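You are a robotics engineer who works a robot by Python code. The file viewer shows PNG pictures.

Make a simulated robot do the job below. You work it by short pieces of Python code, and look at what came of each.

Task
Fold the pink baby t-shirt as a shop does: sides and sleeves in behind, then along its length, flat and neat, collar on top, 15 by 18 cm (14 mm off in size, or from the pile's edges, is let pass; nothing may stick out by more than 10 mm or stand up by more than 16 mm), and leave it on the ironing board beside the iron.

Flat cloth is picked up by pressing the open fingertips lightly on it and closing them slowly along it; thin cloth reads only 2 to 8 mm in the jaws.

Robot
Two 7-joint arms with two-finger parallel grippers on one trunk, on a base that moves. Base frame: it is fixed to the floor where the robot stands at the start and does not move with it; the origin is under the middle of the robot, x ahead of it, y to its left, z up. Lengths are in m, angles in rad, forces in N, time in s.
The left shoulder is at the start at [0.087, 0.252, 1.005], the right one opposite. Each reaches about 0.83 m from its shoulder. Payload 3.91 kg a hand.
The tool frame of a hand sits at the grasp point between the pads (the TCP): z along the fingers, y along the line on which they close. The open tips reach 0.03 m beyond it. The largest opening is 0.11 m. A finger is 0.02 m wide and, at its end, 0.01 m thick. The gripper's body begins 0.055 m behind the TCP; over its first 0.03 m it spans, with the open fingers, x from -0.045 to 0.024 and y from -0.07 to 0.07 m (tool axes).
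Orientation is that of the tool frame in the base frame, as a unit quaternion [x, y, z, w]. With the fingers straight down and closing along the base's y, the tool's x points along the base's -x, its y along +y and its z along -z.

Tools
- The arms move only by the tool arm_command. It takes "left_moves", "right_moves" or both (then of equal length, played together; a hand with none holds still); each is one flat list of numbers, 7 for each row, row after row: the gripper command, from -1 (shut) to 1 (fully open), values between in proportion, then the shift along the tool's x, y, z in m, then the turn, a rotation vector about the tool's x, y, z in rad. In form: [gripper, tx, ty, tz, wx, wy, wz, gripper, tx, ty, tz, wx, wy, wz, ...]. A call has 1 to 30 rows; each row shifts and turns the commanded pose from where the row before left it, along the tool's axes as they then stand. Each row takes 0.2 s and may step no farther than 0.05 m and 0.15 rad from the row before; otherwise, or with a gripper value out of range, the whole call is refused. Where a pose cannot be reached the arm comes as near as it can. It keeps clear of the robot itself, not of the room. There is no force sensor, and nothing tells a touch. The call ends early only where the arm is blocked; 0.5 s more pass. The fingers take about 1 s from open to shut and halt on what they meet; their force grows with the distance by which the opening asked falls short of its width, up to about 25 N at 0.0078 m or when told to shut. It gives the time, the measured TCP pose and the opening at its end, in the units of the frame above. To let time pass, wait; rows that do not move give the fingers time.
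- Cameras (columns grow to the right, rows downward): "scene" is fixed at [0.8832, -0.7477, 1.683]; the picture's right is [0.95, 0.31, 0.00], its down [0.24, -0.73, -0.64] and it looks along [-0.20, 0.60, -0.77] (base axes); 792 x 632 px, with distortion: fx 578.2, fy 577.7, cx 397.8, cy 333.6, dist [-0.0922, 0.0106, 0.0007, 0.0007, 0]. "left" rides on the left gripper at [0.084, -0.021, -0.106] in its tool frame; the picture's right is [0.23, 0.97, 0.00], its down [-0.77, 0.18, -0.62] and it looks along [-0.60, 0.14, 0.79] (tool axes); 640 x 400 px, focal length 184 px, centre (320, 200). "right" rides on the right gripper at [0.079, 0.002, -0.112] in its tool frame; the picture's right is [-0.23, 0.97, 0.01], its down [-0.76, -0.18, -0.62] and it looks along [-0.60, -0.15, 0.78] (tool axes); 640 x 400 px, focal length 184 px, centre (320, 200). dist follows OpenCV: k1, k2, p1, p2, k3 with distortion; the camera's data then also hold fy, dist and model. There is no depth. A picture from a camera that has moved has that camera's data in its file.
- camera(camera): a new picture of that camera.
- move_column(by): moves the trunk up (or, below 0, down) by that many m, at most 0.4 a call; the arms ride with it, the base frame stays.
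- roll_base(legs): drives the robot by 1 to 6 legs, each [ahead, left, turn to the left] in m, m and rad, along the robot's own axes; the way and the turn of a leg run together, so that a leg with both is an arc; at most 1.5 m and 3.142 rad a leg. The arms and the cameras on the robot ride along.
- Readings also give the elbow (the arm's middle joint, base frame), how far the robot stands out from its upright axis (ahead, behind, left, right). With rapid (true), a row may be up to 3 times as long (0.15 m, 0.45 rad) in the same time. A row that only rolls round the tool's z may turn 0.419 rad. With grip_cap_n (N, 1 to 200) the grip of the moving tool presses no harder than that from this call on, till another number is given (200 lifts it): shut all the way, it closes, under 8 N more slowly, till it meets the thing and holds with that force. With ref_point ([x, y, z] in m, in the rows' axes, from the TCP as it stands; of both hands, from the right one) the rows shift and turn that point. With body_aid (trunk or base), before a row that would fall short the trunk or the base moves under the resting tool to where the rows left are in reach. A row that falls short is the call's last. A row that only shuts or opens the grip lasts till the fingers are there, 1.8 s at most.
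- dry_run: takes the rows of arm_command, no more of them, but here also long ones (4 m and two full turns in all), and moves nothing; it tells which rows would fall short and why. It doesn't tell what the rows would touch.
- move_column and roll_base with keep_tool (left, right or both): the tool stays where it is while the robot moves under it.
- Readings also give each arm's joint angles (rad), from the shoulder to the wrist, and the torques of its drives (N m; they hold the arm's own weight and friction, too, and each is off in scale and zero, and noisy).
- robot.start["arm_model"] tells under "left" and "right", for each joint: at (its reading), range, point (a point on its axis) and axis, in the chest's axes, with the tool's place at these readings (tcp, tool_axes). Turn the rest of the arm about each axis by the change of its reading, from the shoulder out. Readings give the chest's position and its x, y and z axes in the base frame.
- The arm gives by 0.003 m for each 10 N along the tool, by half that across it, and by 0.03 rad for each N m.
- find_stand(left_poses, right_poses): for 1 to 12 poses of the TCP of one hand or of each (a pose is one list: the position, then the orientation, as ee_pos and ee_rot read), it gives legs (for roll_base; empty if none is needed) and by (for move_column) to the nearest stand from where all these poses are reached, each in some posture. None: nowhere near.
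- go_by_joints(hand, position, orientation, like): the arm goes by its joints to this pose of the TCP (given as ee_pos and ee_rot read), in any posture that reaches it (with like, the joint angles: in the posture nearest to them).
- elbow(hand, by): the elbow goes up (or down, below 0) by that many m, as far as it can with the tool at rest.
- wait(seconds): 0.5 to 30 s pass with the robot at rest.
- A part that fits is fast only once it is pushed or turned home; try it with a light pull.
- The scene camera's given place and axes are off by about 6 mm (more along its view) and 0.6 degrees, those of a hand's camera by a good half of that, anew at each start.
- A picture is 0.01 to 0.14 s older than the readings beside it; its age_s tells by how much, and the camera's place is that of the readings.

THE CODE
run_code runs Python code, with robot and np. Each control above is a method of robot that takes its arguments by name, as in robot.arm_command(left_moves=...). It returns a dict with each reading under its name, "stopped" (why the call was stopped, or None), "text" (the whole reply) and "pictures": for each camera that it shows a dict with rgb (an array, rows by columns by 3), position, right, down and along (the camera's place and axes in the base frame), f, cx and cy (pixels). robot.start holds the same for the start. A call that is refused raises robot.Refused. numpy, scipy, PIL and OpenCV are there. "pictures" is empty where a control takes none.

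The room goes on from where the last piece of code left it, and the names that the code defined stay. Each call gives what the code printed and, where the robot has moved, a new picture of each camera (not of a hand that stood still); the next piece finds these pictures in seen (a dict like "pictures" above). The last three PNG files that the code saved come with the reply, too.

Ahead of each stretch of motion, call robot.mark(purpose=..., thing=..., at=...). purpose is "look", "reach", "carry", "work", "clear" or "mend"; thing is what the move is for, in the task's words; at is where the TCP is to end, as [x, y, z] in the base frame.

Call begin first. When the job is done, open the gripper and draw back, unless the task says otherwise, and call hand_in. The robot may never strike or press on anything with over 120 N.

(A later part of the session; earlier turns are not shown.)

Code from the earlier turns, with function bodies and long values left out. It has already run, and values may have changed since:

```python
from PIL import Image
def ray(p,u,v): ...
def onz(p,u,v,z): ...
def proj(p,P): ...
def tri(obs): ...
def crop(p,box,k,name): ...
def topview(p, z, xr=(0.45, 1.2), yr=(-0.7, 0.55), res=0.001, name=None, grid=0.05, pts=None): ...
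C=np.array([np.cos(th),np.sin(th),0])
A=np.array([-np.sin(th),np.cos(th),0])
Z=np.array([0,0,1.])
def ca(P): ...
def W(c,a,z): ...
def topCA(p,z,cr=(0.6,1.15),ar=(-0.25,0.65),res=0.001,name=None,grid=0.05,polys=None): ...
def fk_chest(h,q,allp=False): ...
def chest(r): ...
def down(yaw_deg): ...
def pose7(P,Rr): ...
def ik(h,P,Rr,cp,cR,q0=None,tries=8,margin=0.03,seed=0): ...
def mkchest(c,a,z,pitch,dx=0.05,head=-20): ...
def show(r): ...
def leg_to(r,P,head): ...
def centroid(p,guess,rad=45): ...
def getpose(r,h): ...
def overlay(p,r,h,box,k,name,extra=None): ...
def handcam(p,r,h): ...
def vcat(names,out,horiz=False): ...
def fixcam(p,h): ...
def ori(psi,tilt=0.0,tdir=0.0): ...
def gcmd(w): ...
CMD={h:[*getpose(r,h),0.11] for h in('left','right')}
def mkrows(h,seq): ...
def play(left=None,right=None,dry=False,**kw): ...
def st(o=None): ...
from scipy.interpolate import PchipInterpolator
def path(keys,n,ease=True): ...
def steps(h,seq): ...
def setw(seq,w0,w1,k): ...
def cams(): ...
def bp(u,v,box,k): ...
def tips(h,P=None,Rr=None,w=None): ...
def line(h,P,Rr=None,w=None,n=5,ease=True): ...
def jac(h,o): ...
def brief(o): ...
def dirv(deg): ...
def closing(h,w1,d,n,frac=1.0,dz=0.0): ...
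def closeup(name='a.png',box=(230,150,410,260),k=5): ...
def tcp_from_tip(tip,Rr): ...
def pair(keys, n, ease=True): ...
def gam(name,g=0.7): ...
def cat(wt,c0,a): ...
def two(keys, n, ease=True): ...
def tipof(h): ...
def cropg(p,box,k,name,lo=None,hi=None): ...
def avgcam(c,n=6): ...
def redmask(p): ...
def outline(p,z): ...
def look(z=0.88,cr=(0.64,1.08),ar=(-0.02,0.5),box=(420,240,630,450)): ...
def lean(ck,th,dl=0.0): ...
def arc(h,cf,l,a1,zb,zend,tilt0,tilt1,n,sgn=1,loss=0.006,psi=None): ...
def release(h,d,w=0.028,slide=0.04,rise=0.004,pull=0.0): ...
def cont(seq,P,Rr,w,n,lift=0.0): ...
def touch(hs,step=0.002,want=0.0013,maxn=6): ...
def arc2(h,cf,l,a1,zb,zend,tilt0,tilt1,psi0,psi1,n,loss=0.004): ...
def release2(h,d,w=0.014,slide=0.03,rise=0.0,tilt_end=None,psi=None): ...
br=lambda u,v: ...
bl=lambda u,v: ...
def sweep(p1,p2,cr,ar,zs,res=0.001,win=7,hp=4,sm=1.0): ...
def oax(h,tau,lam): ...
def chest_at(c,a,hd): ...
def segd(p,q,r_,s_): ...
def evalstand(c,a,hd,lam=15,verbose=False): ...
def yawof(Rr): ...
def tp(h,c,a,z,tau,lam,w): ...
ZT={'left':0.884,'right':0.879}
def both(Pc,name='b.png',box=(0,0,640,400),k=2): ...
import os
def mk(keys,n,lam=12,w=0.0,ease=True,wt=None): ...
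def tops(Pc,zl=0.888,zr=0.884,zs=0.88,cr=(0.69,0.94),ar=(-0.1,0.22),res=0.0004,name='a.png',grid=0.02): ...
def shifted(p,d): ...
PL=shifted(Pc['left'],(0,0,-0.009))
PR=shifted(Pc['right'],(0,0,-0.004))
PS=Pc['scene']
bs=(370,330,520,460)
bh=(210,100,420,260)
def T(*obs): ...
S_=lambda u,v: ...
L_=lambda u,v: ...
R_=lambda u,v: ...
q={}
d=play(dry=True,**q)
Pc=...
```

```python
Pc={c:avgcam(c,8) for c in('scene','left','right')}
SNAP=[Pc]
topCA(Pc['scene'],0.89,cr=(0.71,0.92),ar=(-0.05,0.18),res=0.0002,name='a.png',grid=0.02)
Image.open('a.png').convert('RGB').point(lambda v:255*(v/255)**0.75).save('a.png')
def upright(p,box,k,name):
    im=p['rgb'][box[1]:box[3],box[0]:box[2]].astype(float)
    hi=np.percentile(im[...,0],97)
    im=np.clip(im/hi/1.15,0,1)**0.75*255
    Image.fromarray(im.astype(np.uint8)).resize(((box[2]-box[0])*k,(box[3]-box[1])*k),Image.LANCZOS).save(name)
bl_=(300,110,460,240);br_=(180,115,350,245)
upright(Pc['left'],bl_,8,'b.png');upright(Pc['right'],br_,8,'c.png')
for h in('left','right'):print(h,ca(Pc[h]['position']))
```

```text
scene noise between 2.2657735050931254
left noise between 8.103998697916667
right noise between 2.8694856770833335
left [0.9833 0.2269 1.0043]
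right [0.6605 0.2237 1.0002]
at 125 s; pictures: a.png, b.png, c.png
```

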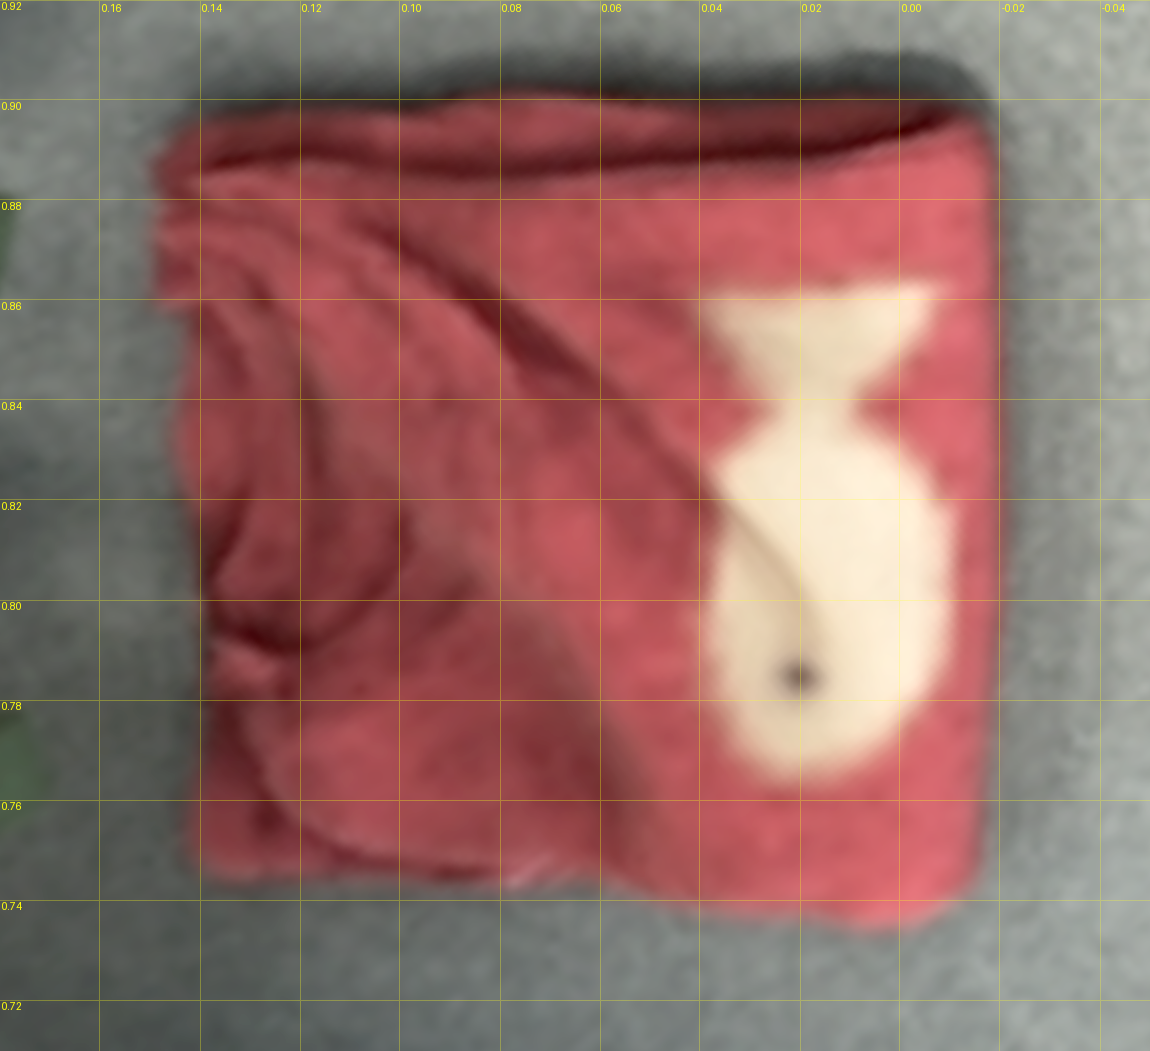

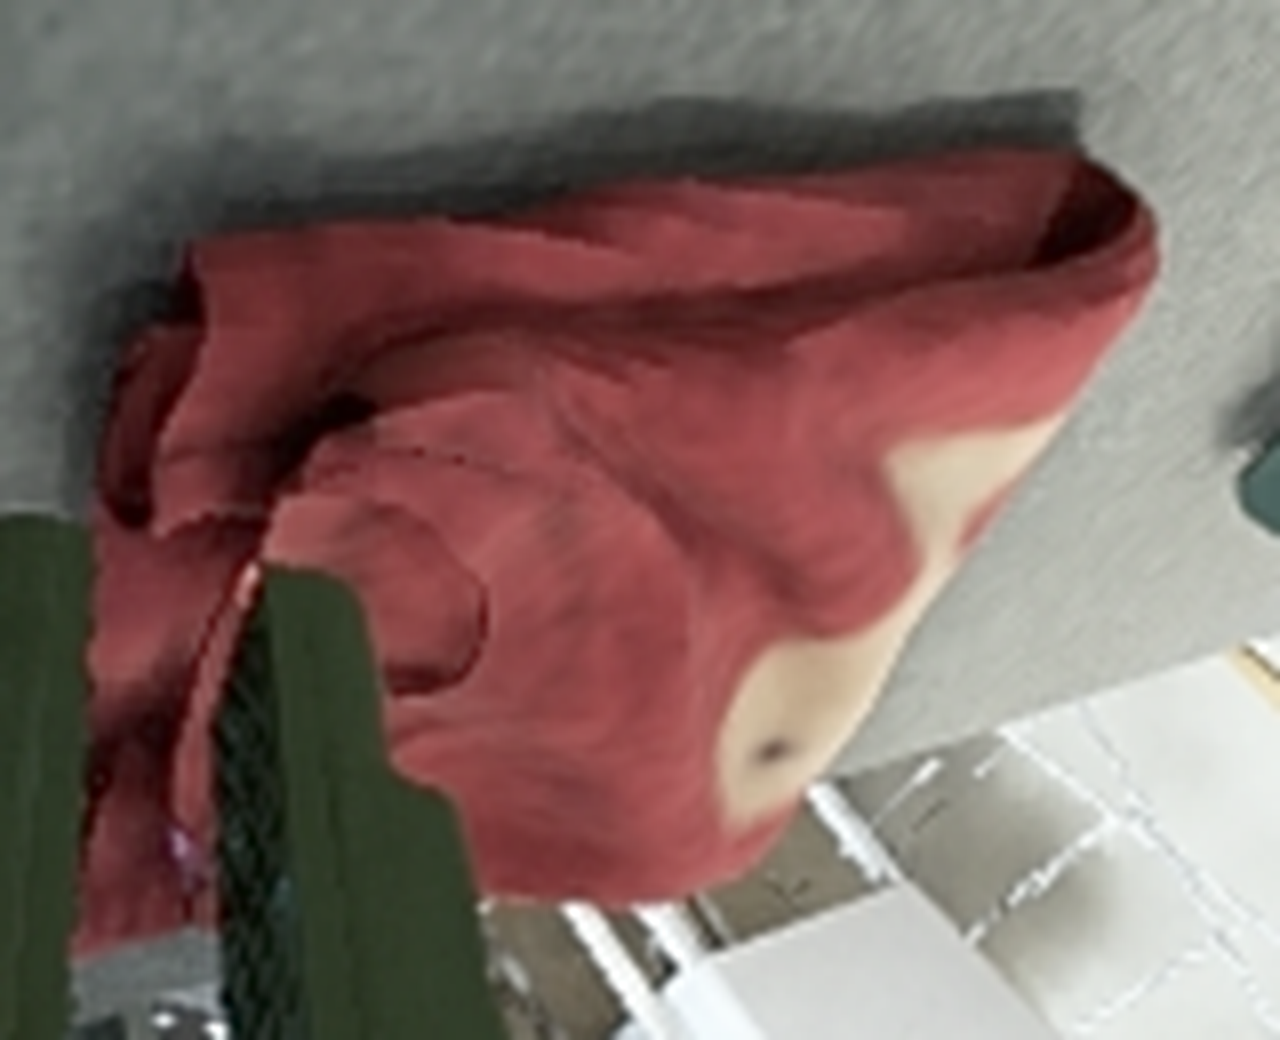

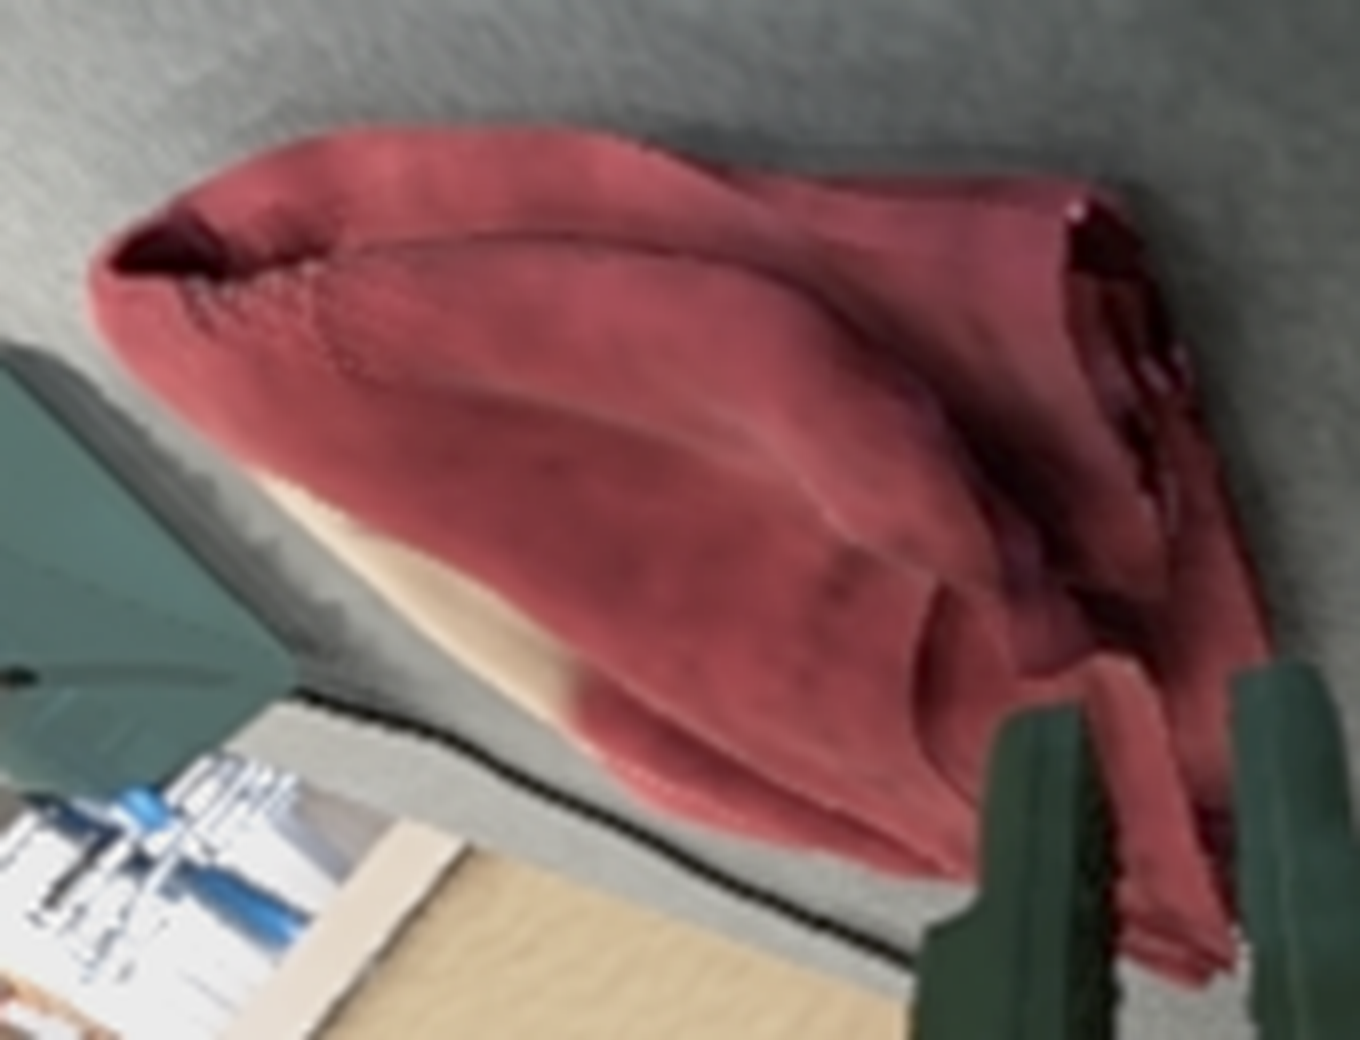

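```python
PL=shifted(Pc['left'],(0,0,-0.009));PR=shifted(Pc['right'],(0,0,-0.004));PS=Pc['scene']
SV=lambda c,a,z=0.89:(PS,*proj(PS,W(c,a,z))[0])
L_=lambda u,v:(PL,*bp(u,v,bl_,8))
R_=lambda u,v:(PR,*bp(u,v,br_,8))
print('eye',T(SV(0.7845,0.020),L_(770,750)))
print('tail tip',T(SV(0.861,0.041),L_(885,452)))
print('notch',T(SV(0.838,0.026),L_(920,565)))
print('far collar tip',T(L_(270,510),R_(1200,985)),T(SV(0.872,0.149),L_(270,510)),T(SV(0.86,0.149),L_(262,555)))
print('near collar tip',T(SV(0.788,0.137),R_(1110,660)),T(L_(180,840),R_(1110,660)))
print('near neck',T(SV(0.79,0.122),R_(940,575)))
print('near hem flap corner',T(SV(0.745,0.14),R_(1078,205)))
print('far hem flap corner',T(SV(0.895,0.14),L_(192,245)))
print('near loop',T(SV(0.742,-0.012),R_(92,280)))
print('far loop',T(SV(0.897,-0.014),L_(1150,215)))
# silhouette rays: height where they pass given a or c
def hz(o,c=None,a=None):
    o_,d=ray(*o);o_=ca(o_);d=np.array([d@C,d@A,d[2]])
    t=(c-o_[0])/d[0] if c is not None else (a-o_[1])/d[1]
    return (o_+d*t).round(4)
print('right cam top silhouette')
for uv in((170,410),(260,475),(400,590),(560,725),(660,810),(800,855),(950,880)):
    print(uv,[tuple(hz(R_(*uv),c=c)[1:]) for c in(0.77,0.80,0.83,0.86)])
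print('left cam top silhouette')
for uv in((1130,310),(1060,420),(960,550),(880,690),(790,830),(720,885),(620,900),(500,895)):
    print(uv,[tuple(hz(L_(*uv),a=a)[[0,2]]) for a in(-0.005,0.01,0.025,0.04)])
```

```text
eye (array([0.7944, 0.0078, 0.9097]), array([2.5, 2.5]))
tail tip (array([0.8669, 0.0328, 0.9025]), array([2.4, 2.4]))
notch (array([0.8466, 0.0138, 0.9101]), array([2.4, 2.4]))
far collar tip (array([0.8787, 0.1402, 0.9039]), array([2.8, 2.8])) (array([0.8758, 0.141 , 0.9005]), array([1., 1.])) (array([0.8656, 0.1395, 0.9005]), array([2.9, 2.9]))
near collar tip (array([0.7946, 0.1361, 0.8992]), array([5.8, 5.8])) (array([0.8054, 0.1343, 0.8975]), array([2.4, 2.4]))
near neck (array([0.7923, 0.1159, 0.898 ]), array([1.1, 1.1]))
near hem flap corner (array([0.7425, 0.1439, 0.8843]), array([0.1, 0.1]))
far hem flap corner (array([0.8945, 0.1461, 0.8792]), array([2.1, 2.1]))
near loop (array([ 0.7501, -0.0189,  0.9051]), array([1.6, 1.6]))
far loop (array([ 0.8973, -0.0138,  0.8893]), array([0.5, 0.5]))
right cam top silhouette
(170, 410) [(np.float64(-0.0123), np.float64(0.9118)), (np.float64(-0.0769), np.float64(0.8887)), (np.float64(-0.1416), np.float64(0.8655)), (np.float64(-0.2062), np.float64(0.8424))]
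(260, 475) [(np.float64(0.0195), np.float64(0.9201)), (np.float64(-0.0365), np.float64(0.8993)), (np.float64(-0.0924), np.float64(0.8785)), (np.float64(-0.1484), np.float64(0.8576))]
(400, 590) [(np.float64(0.0619), np.float64(0.9328)), (np.float64(0.0176), np.float64(0.9154)), (np.float64(-0.0267), np.float64(0.898)), (np.float64(-0.0711), np.float64(0.8806))]
(560, 725) [(np.float64(0.0999), np.float64(0.9444)), (np.float64(0.066), np.float64(0.9302)), (np.float64(0.0321), np.float64(0.916)), (np.float64(-0.0018), np.float64(0.9018))]
(660, 810) [(np.float64(0.1194), np.float64(0.9504)), (np.float64(0.0908), np.float64(0.9378)), (np.float64(0.0622), np.float64(0.9253)), (np.float64(0.0336), np.float64(0.9127))]
(800, 855) [(np.float64(0.1377), np.float64(0.9505)), (np.float64(0.1141), np.float64(0.9379)), (np.float64(0.0906), np.float64(0.9254)), (np.float64(0.067), np.float64(0.9129))]
(950, 880) [(np.float64(0.154), np.float64(0.9484)), (np.float64(0.1349), np.float64(0.9353)), (np.float64(0.1158), np.float64(0.9222)), (np.float64(0.0967), np.float64(0.9091))]
left cam top silhouette
(1130, 310) [(np.float64(0.8896), np.float64(0.9002)), (np.float64(0.8957), np.float64(0.9063)), (np.float64(0.9018), np.float64(0.9125)), (np.float64(0.9078), np.float64(0.9186))]
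(1060, 420) [(np.float64(0.8713), np.float64(0.9033)), (np.float64(0.8785), np.float64(0.9093)), (np.float64(0.8857), np.float64(0.9152)), (np.float64(0.893), np.float64(0.9212))]
(960, 550) [(np.float64(0.8445), np.float64(0.9053)), (np.float64(0.8534), np.float64(0.9111)), (np.float64(0.8624), np.float64(0.917)), (np.float64(0.8714), np.float64(0.9228))]
(880, 690) [(np.float64(0.8146), np.float64(0.9117)), (np.float64(0.8255), np.float64(0.9171)), (np.float64(0.8364), np.float64(0.9225)), (np.float64(0.8473), np.float64(0.9279))]
(790, 830) [(np.float64(0.7777), np.float64(0.9177)), (np.float64(0.791), np.float64(0.9227)), (np.float64(0.8043), np.float64(0.9277)), (np.float64(0.8176), np.float64(0.9327))]
(720, 885) [(np.float64(0.7534), np.float64(0.9152)), (np.float64(0.7682), np.float64(0.9204)), (np.float64(0.7831), np.float64(0.9256)), (np.float64(0.798), np.float64(0.9307))]
(620, 900) [(np.float64(0.725), np.float64(0.9009)), (np.float64(0.7417), np.float64(0.907)), (np.float64(0.7584), np.float64(0.9131)), (np.float64(0.7751), np.float64(0.9192))]
(500, 895) [(np.float64(0.6885), np.float64(0.8758)), (np.float64(0.7076), np.float64(0.8836)), (np.float64(0.7267), np.float64(0.8913)), (np.float64(0.7457), np.float64(0.899))]
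at 125 s; pictures: none, as the robot has not moved
```

```python
def tipseq(h,keys,n,ease=True):
    """keys: (c,a,h,tau,lam,w) from the present pose on"""
    K=np.array(keys,float)
    d=np.r_[0,np.cumsum(np.linalg.norm(np.diff(K[:,:3],axis=0),axis=1)+1e-4)]
    f=PchipInterpolator(d/d[-1],K);u=np.arange(1,n+1)/n
    if ease:u=0.6*u+0.4*(0.5-0.5*np.cos(np.pi*u))
    return [tp(h,c,a,ZT[h]+z,t,l,w) for c,a,z,t,l,w in f(u)]
def here(h,tau,lam):
    t=ca(tipof(h));return (t[0],t[1],t[2]-ZT[h],tau,lam,CMD[h][2])
q={h:tipseq(h,[here(h,-28,12),((c+ca(tipof(h))[0])/2,0.09,0.066,-15,12,0.014),(c,0.02,0.06,-4,12,0.014),(c,0.008,0.045,0,12,0.014),(c,0.008,0.027,0,12,0.014)],11) for h,c in(('left',0.857),('right',0.772))}
print(steps('left',q['left']),steps('right',q['right']))
d=play(dry=True,**q)
if 'every row is in reach' in d['text']:
    robot.mark(purpose='work',thing='fold of the pink baby t-shirt',at=[float(x) for x in q['right'][-1][0]-Z*0.008])
    o=play(**q);o=touch(('left','right'),step=0.003,want=0.002,maxn=5);st()
    print({h:ca(tipof(h))-[0,0,ZT[h]] for h in ZT})
    Pc={c:avgcam(c,3) for c in('scene','left','right')}
    cropg(Pc['scene'],(370,330,520,460),8,'b.png')
    both(Pc,'c.png',box=(160,90,480,260),k=4)
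```

```text
(np.float64(0.0237), np.float64(0.068)) (np.float64(0.0232), np.float64(0.067))
every row is in reach
{'left': (0.9395, np.float64(-0.8), 19.18), 'right': (0.936, np.float64(0.7), 14.56)}
{'left': (0.9373, np.float64(-0.0), 18.77), 'right': (0.9328, np.float64(0.5), 14.08)}
{'left': (0.9342, np.float64(-0.1), 18.86), 'right': (0.93, np.float64(0.7), 14.17)}
{'left': (0.9316, np.float64(0.3), 19.01), 'right': (0.927, np.float64(0.7), 13.89)}
{'left': (0.9287, np.float64(0.4), 18.95), 'right': (0.9242, np.float64(0.9), 14.03)}
{'left': (0.9261, np.float64(0.8), 18.71), 'right': (0.9219, np.float64(1.6), 13.71)}
left ca [0.8632 0.0082 0.9261] err mm [0.  0.2 0.8] rot err [ 0.   0.2 -0. ] w 0.0139 
   q [1.763, -0.143, -1.88, 1.159, -1.293, 1.326, 1.279] tau [18.71, -1.7, 5.57, 0.62, 0.19, 0.03, 0.06] elb [0.8063 0.287  1.2001]
right ca [0.7652 0.0086 0.9219] err mm [-0.6  0.6  1.6] rot err [-0.3  0.2  0.1] w 0.0139 
   q [1.836, 0.499, -2.033, 2.297, -2.087, 1.29, -1.265] tau [13.71, -0.28, 6.1, 1.64, -0.13, -0.01, 0.06] elb [ 0.7663 -0.2755  1.2199]
t 130.3 chest [0.4566 0.1238 1.2346]
{'left': array([0.857, 0.008, 0.012]), 'right': array([0.772, 0.008, 0.012])}
scene noise between 2.262906624259472
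left noise between 2.2881822916666668
right noise between 4.384614583333334
at 130 s; pictures: scene, right, left, b.png, c.png
```

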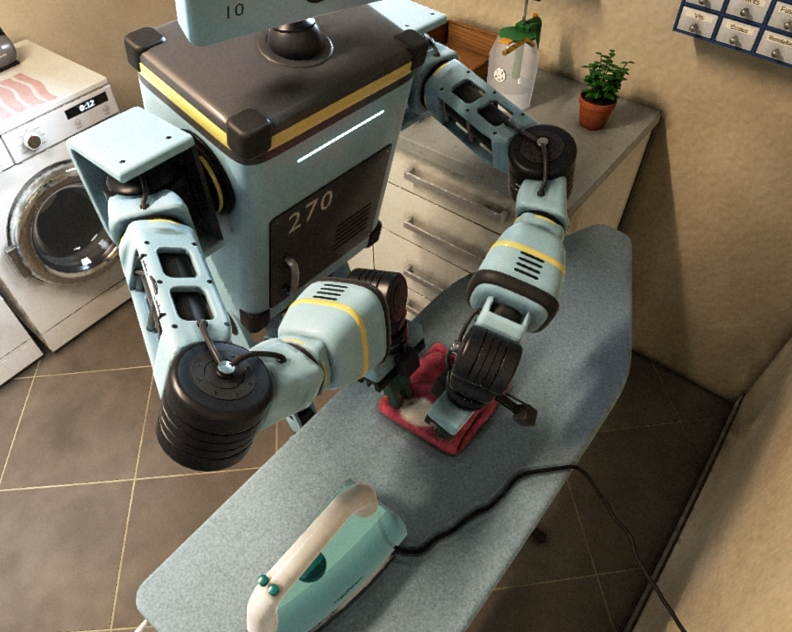

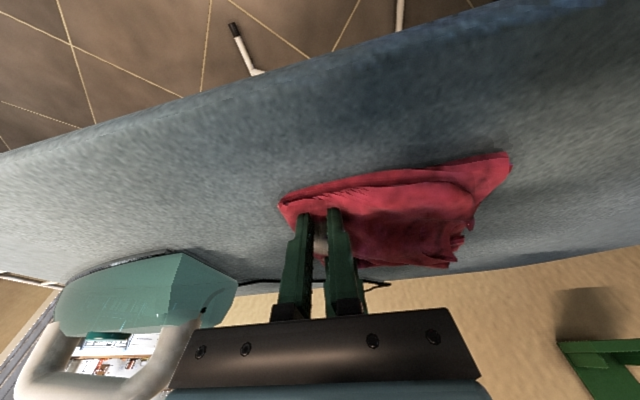

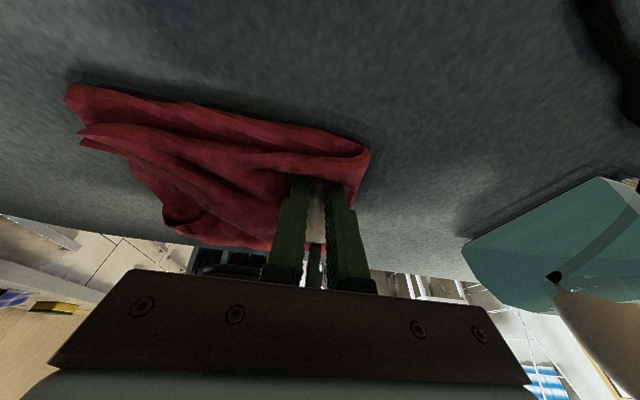

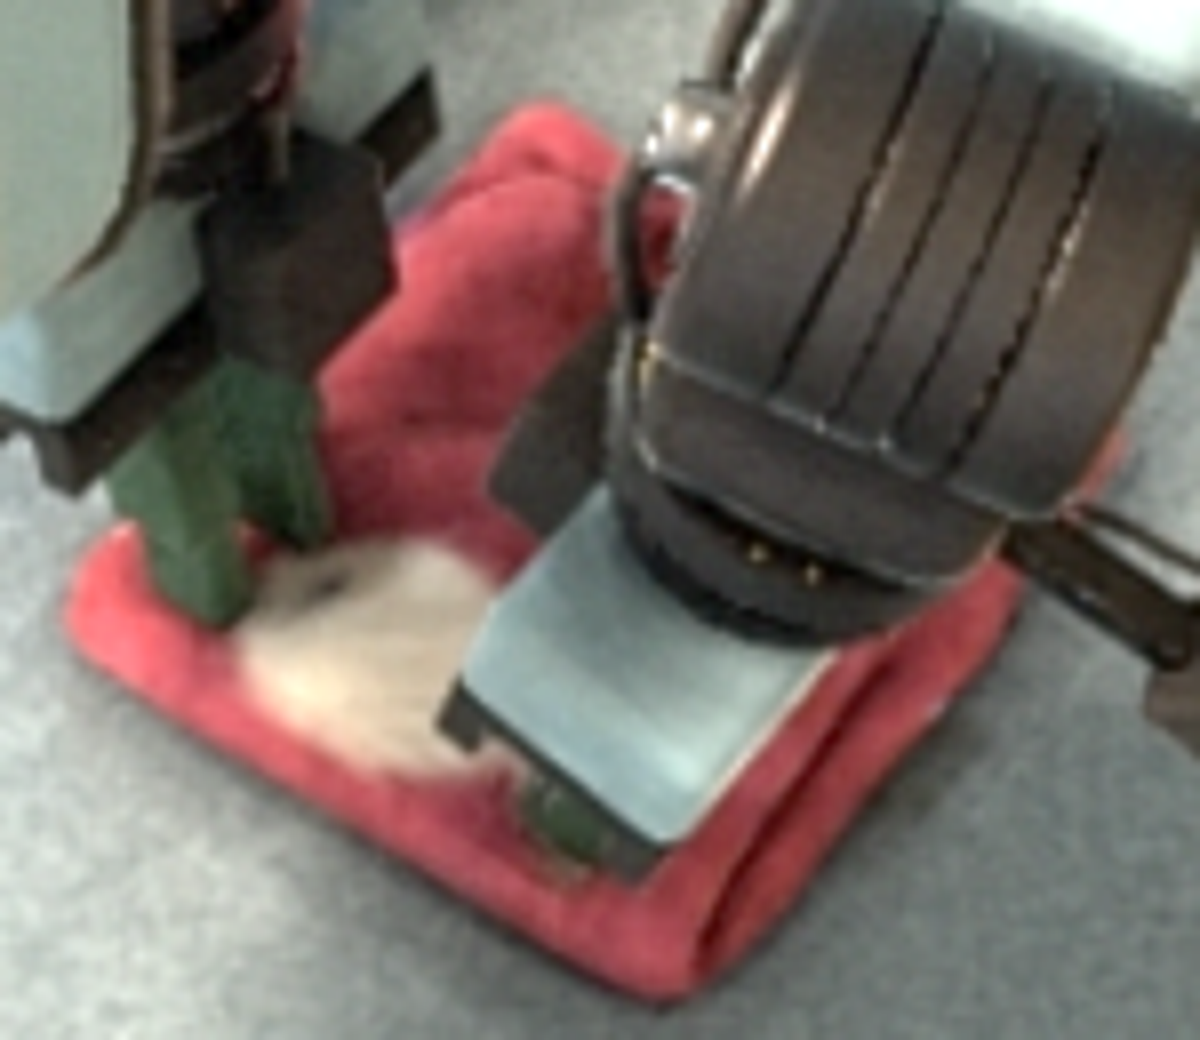

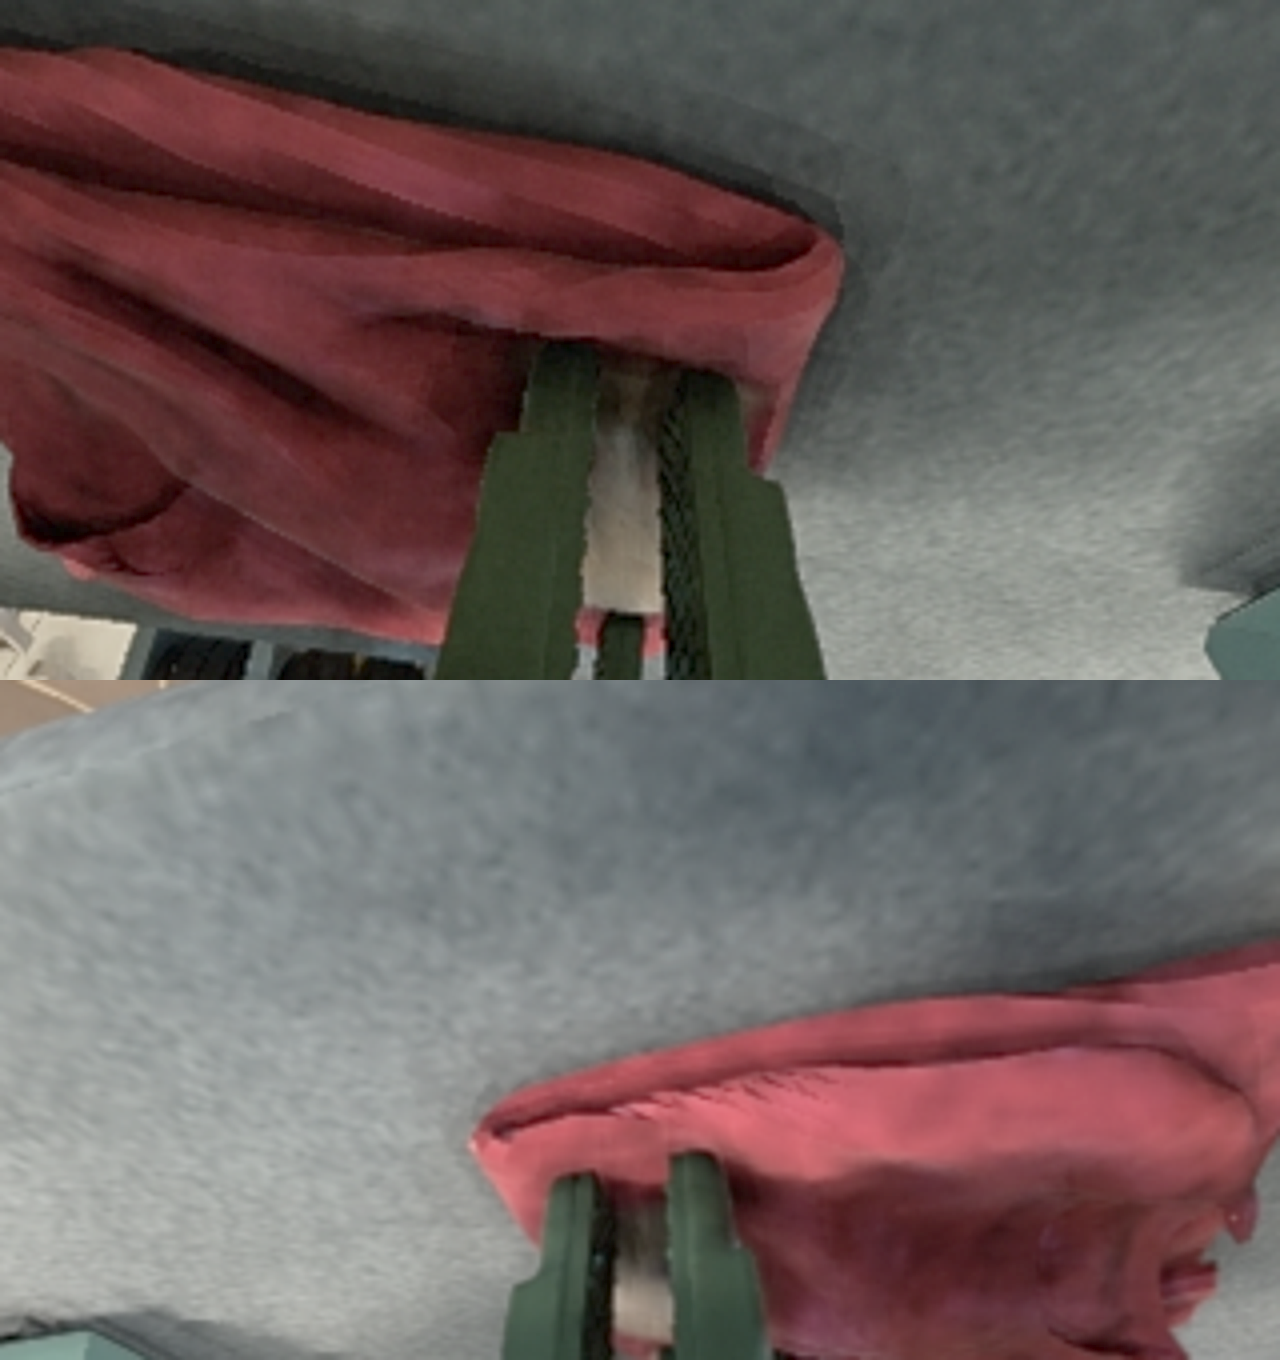

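```python
Pp=Pc
o=play(left=[(CMD['left'][0]-Z*0.0025,)+tuple(CMD['left'][1:])]*1,right=[(CMD['right'][0]-Z*0.0015,)+tuple(CMD['right'][1:])]*1)
print({h:round((o[h+'_ee_pos'][2]-CMD[h][0][2])*1000,1) for h in ZT})
robot.wait(seconds=2)
q={h:tipseq(h,[here(h,0,12),(c,0.008,0.03,0,12,0.014),(c,0.004,0.05,0,12,0.014)],4) for h,c in(('left',0.857),('right',0.772))}
robot.mark(purpose='clear',thing='fold of the pink baby t-shirt',at=[float(x) for x in q['right'][-1][0]])
o=play(**q)
Pc={c:avgcam(c,4) for c in('scene','left','right')}
cropg(Pc['scene'],(370,330,520,460),8,'b.png')
both(Pc,'c.png',box=(100,60,500,240),k=3)
```

```text
{'left': np.float64(1.4), 'right': np.float64(1.5)}
scene noise between 2.2569204705280654
left noise between 2.1474934895833333
right noise between 5.759450520833333
at 134 s; pictures: scene, right, left, b.png, c.png
```

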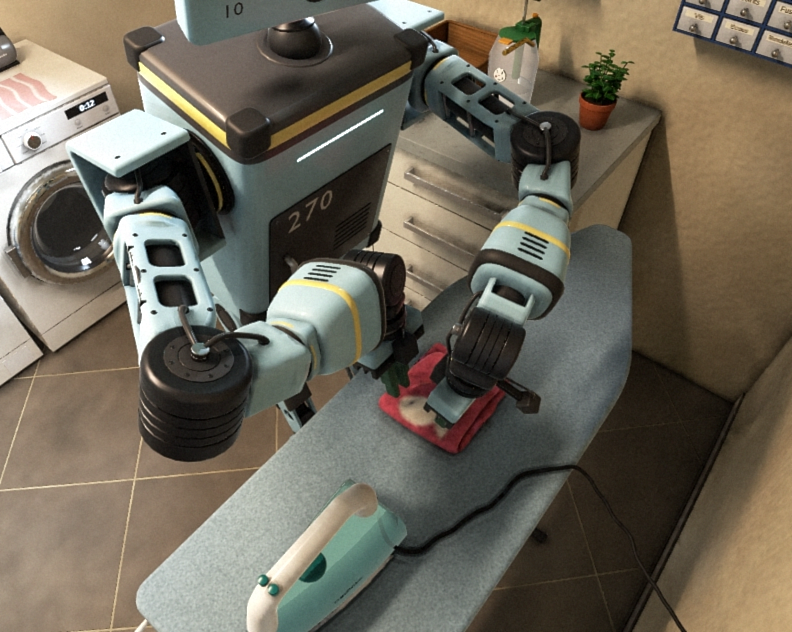

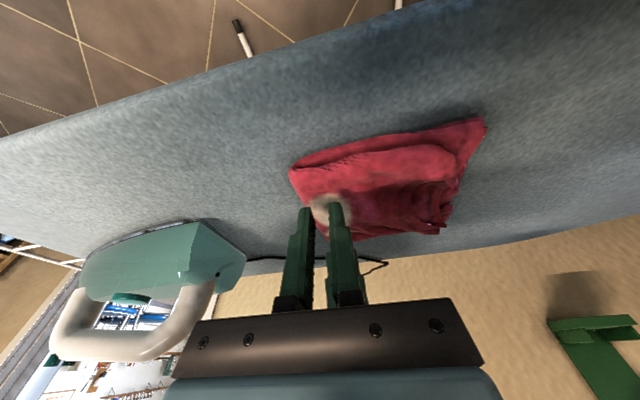

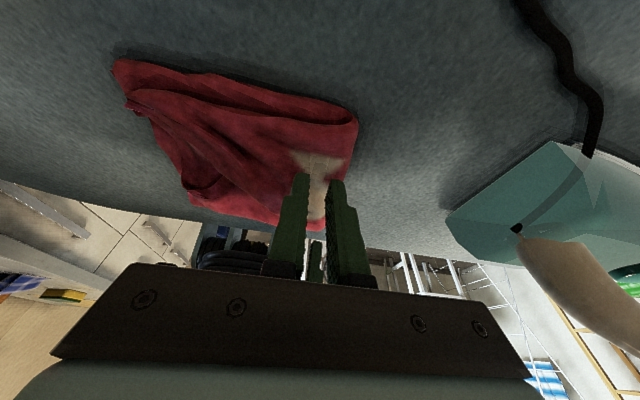

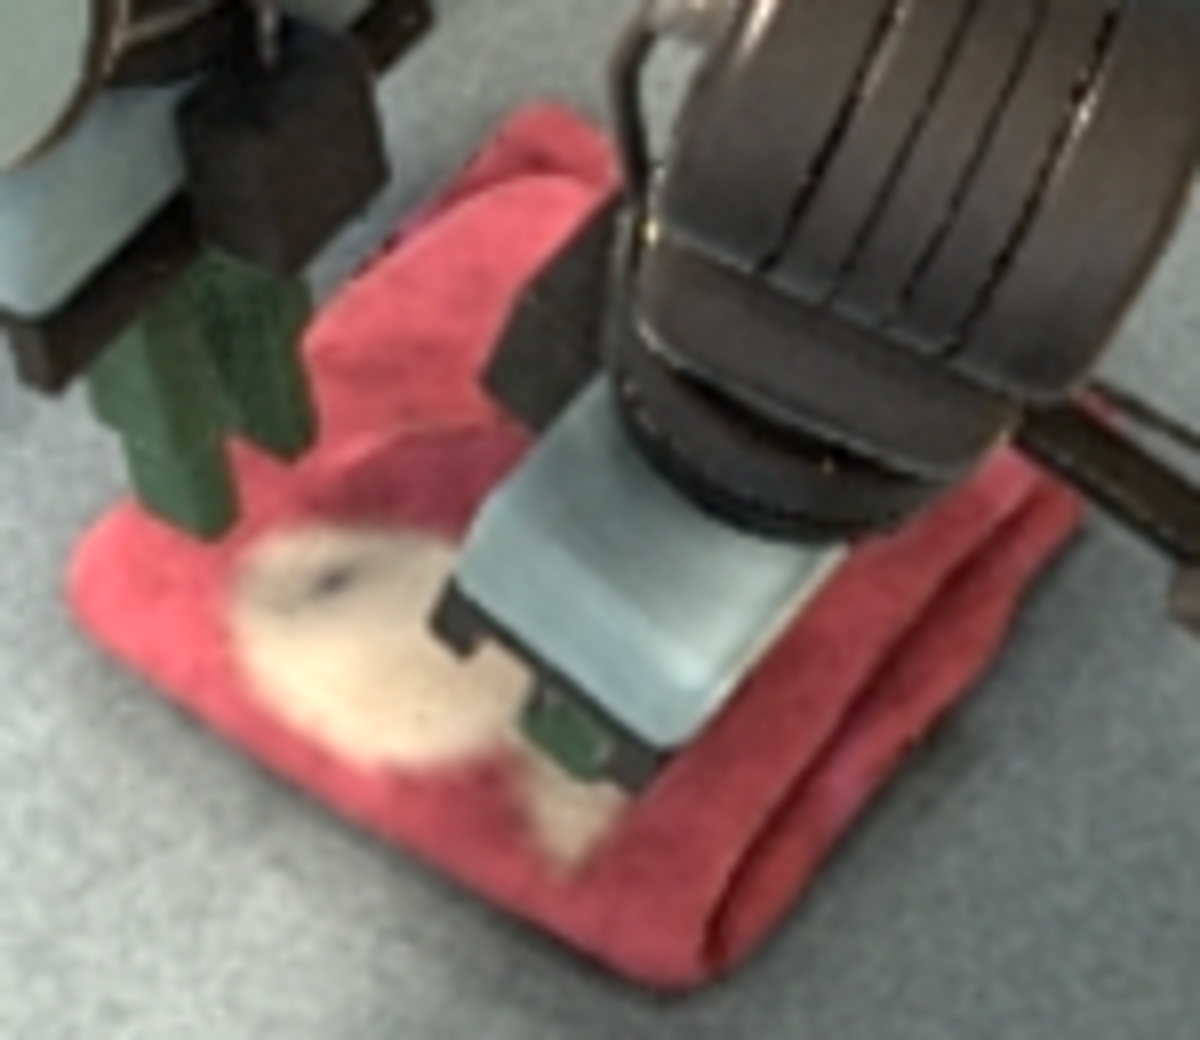

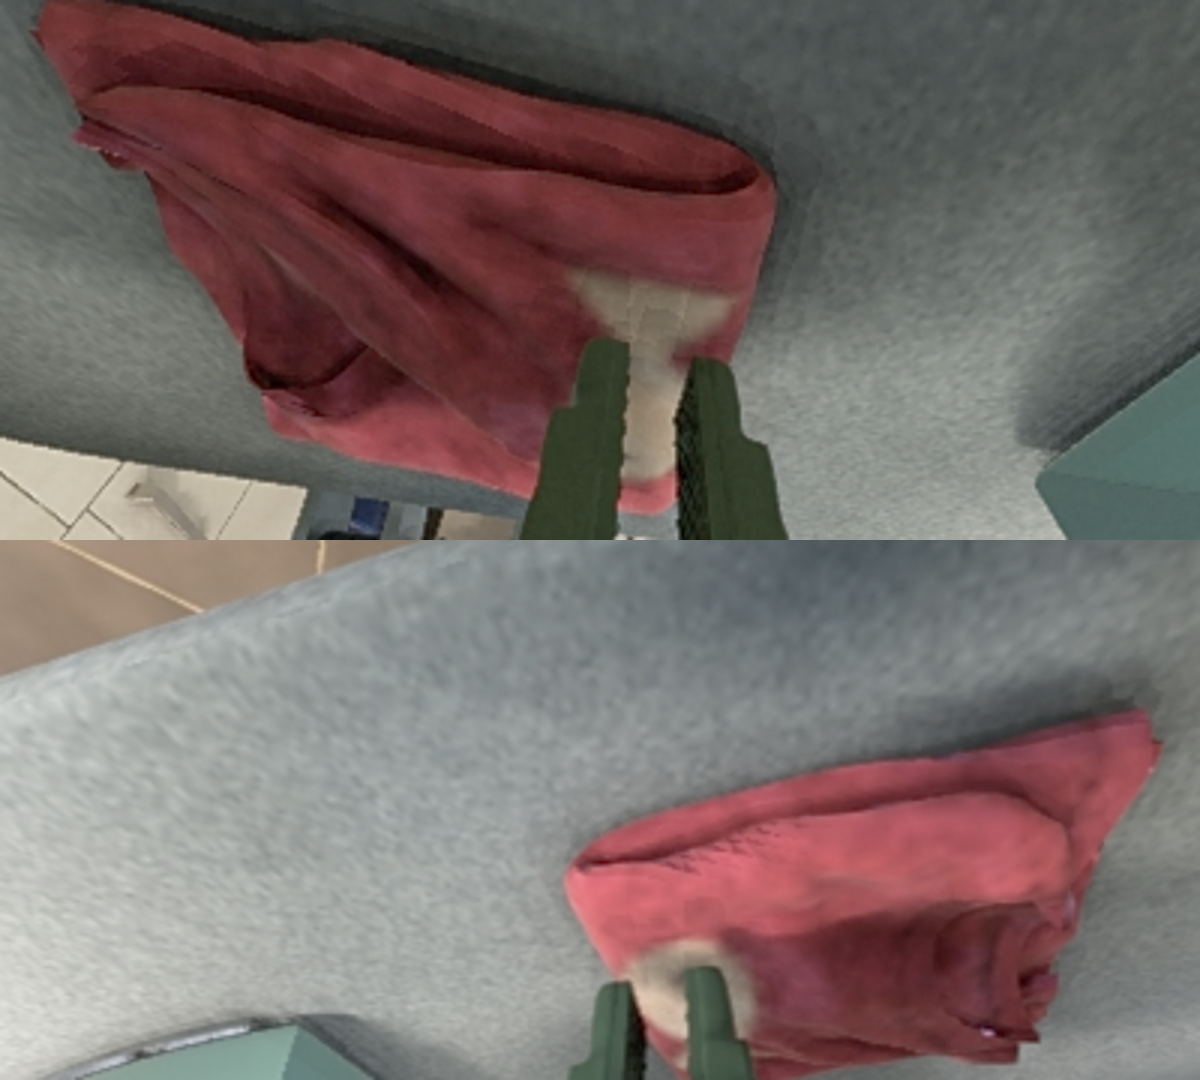

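```python
Pc={c:avgcam(c,8) for c in('scene','left','right')};SNAP.append(Pc)
tops(Pc,zl=0.884+0.02,zr=0.879+0.02,zs=0.895,cr=(0.72,0.92),ar=(-0.05,0.18),res=0.0003)
bl_=(100,50,370,245);br_=(280,105,500,250)
upright(Pc['left'],bl_,5,'b.png');upright(Pc['right'],br_,6,'c.png')
for h in('left','right'):print(h,ca(Pc[h]['position']))
```

```text
scene noise between 2.2609487544218556
left noise between 10.999838541666668
right noise between 5.356131510416667
left [0.9566 0.0199 1.03  ]
right [0.6453 0.0277 1.0241]
at 134 s; pictures: t.png, b.png, c.png
```

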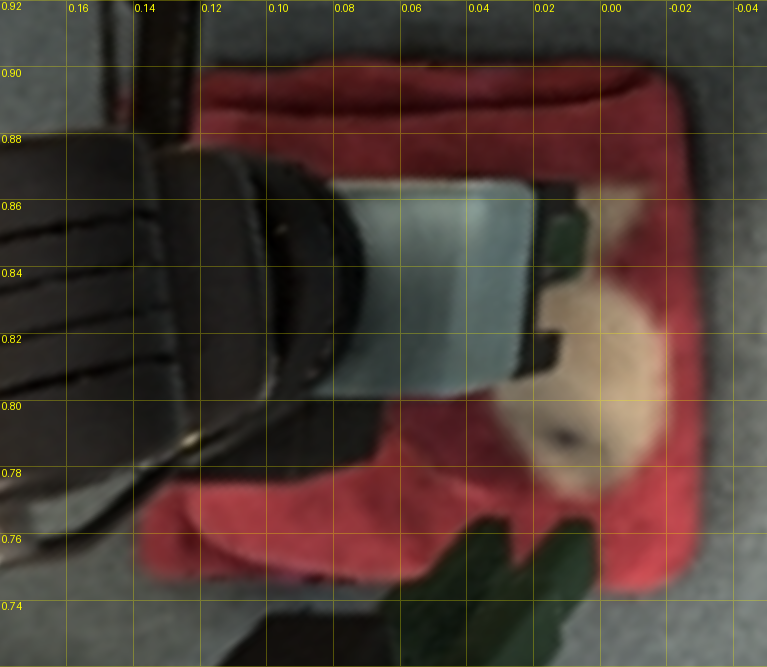

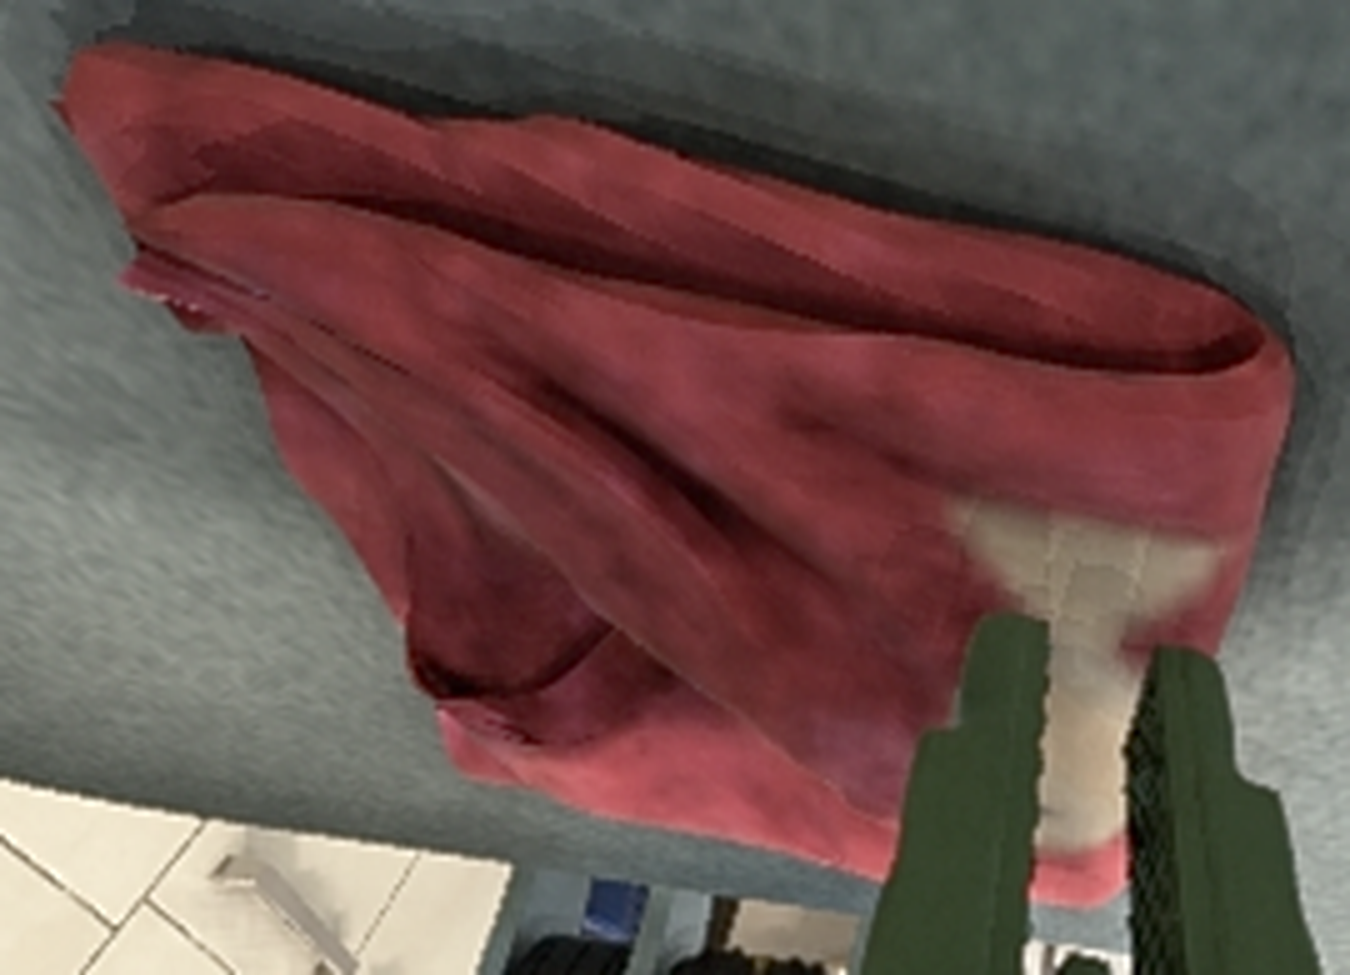

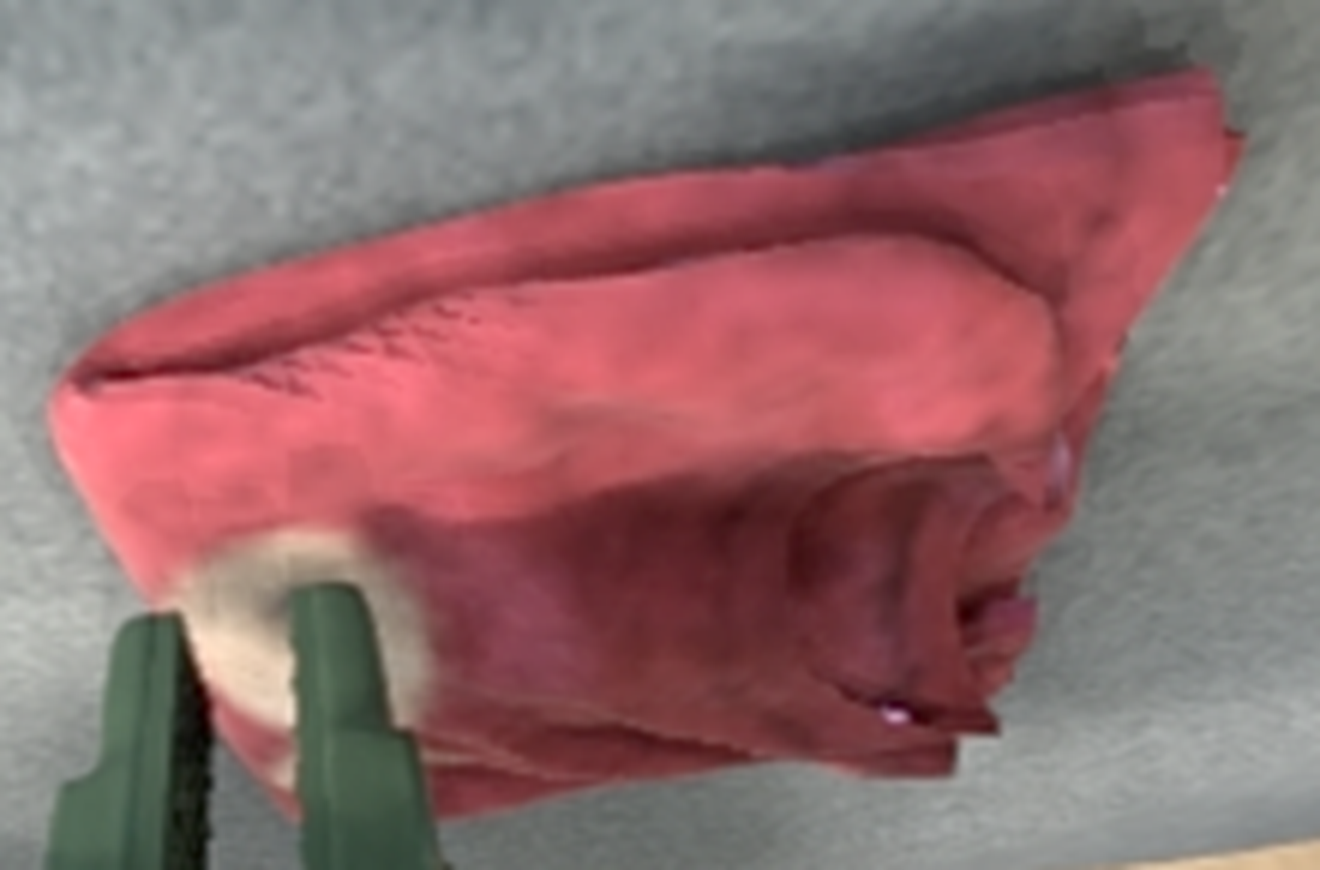

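View a.png

```text
The path a.png is not an absolute path, it should start with `/`. Maybe you meant /a.png?
```

```python
print(os.getcwd())
tops(Pc,zl=0.884+0.02,zr=0.879+0.02,zs=0.895,cr=(0.72,0.92),ar=(-0.05,0.18),res=0.0003)
PL=shifted(Pc['left'],(0,0,-0.009));PR=shifted(Pc['right'],(0,0,-0.004));PS=Pc['scene']
SV=lambda c,a,z=0.895:(PS,*proj(PS,W(c,a,z))[0])
L_=lambda u,v:(PL,*bp(u,v,bl_,5))
R_=lambda u,v:(PR,*bp(u,v,br_,6))
print('eye',T(SV(0.789,0.010),L_(1062,815)),T(SV(0.789,0.010),R_(285,600)))
print('tail nose tip',T(SV(0.863,-0.014),L_(1228,548)))
print('far collar tip',T(L_(122,282),R_(997,732)))
print('far shoulder',T(L_(137,235),R_(955,745)))
print('near neck',T(L_(420,680),R_(990,460)))
print('near loop',T(SV(0.746,-0.022),R_(55,405)))
print('far loop',T(SV(0.897,-0.02),L_(1285,350)))
print('right cam far silhouette')
for uv in((440,820),(560,795),(700,770),(800,762),(870,773)):
    print(uv,[tuple(map(float,hz(R_(*uv),c=c)[1:])) for c in(0.85,0.87,0.885)])
print('ridge seen by right');
for uv in((450,690),(600,710),(750,748)):
    print(uv,[tuple(map(float,hz(R_(*uv),c=c)[1:])) for c in(0.80,0.82,0.84,0.86)])
print('ridge seen by left')
for uv in((430,460),(600,615),(720,700),(860,810)):
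    print(uv,[tuple(map(float,hz(L_(*uv),c=c)[1:])) for c in(0.78,0.80,0.82,0.84,0.86)])
print('left cam near silhouette')
for uv in((470,775),(600,815),(800,860),(1070,908)):
    print(uv,[tuple(map(float,hz(L_(*uv),c=c)[1:])) for c in(0.75,0.76,0.77)])
```

```text
/workdir/runs/start0
eye (array([7.959e-01, 5.000e-04, 9.069e-01]), array([3.4, 3.4])) (array([0.792 , 0.0061, 0.9029]), array([0.1, 0.1]))
tail nose tip (array([ 0.8648, -0.0155,  0.8957]), array([1.8, 1.8]))
far collar tip (array([0.8756, 0.14  , 0.9039]), array([1.7, 1.7]))
far shoulder (array([0.8824, 0.1348, 0.9026]), array([0.9, 0.9]))
near neck (array([0.7982, 0.126 , 0.8976]), array([3.1, 3.1]))
near loop (array([ 0.7464, -0.0203,  0.8942]), array([1.5, 1.5]))
far loop (array([ 0.8953, -0.0154,  0.885 ]), array([0.7, 0.7]))
right cam far silhouette
(440, 820) [(0.0248, 0.9189), (0.0245, 0.909), (0.0242, 0.9016)]
(560, 795) [(0.0486, 0.9174), (0.0507, 0.9073), (0.0522, 0.8998)]
(700, 770) [(0.0756, 0.9165), (0.0802, 0.9064), (0.0837, 0.8988)]
(800, 762) [(0.0936, 0.918), (0.1, 0.908), (0.1048, 0.9005)]
(870, 773) [(0.1045, 0.9223), (0.112, 0.9127), (0.1176, 0.9055)]
ridge seen by right
(450, 690) [(0.0307, 0.9212), (0.0311, 0.9084), (0.0315, 0.8956), (0.0319, 0.8829)]
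(600, 710) [(0.0526, 0.9293), (0.0559, 0.9175), (0.0591, 0.9058), (0.0623, 0.8941)]
(750, 748) [(0.0717, 0.9395), (0.0773, 0.9291), (0.083, 0.9187), (0.0887, 0.9083)]
ridge seen by left
(430, 460) [(0.1741, 0.812), (0.1566, 0.8357), (0.1391, 0.8593), (0.1217, 0.883), (0.1042, 0.9067)]
(600, 615) [(0.1142, 0.8561), (0.1035, 0.8748), (0.0928, 0.8934), (0.0822, 0.9121), (0.0715, 0.9308)]
(720, 700) [(0.0796, 0.8759), (0.0729, 0.8924), (0.0661, 0.9088), (0.0593, 0.9252), (0.0526, 0.9417)]
(860, 810) [(0.0416, 0.9004), (0.0392, 0.914), (0.0367, 0.9277), (0.0342, 0.9413), (0.0318, 0.955)]
left cam near silhouette
(470, 775) [(0.1375, 0.8885), (0.1318, 0.8949), (0.1262, 0.9014)]
(600, 815) [(0.1053, 0.8939), (0.1012, 0.9001), (0.0971, 0.9062)]
(800, 860) [(0.0564, 0.8977), (0.0546, 0.9036), (0.0528, 0.9096)]
(1070, 908) [(-0.0127, 0.8993), (-0.0111, 0.9052), (-0.0095, 0.9111)]
at 134 s; pictures: t.png
```

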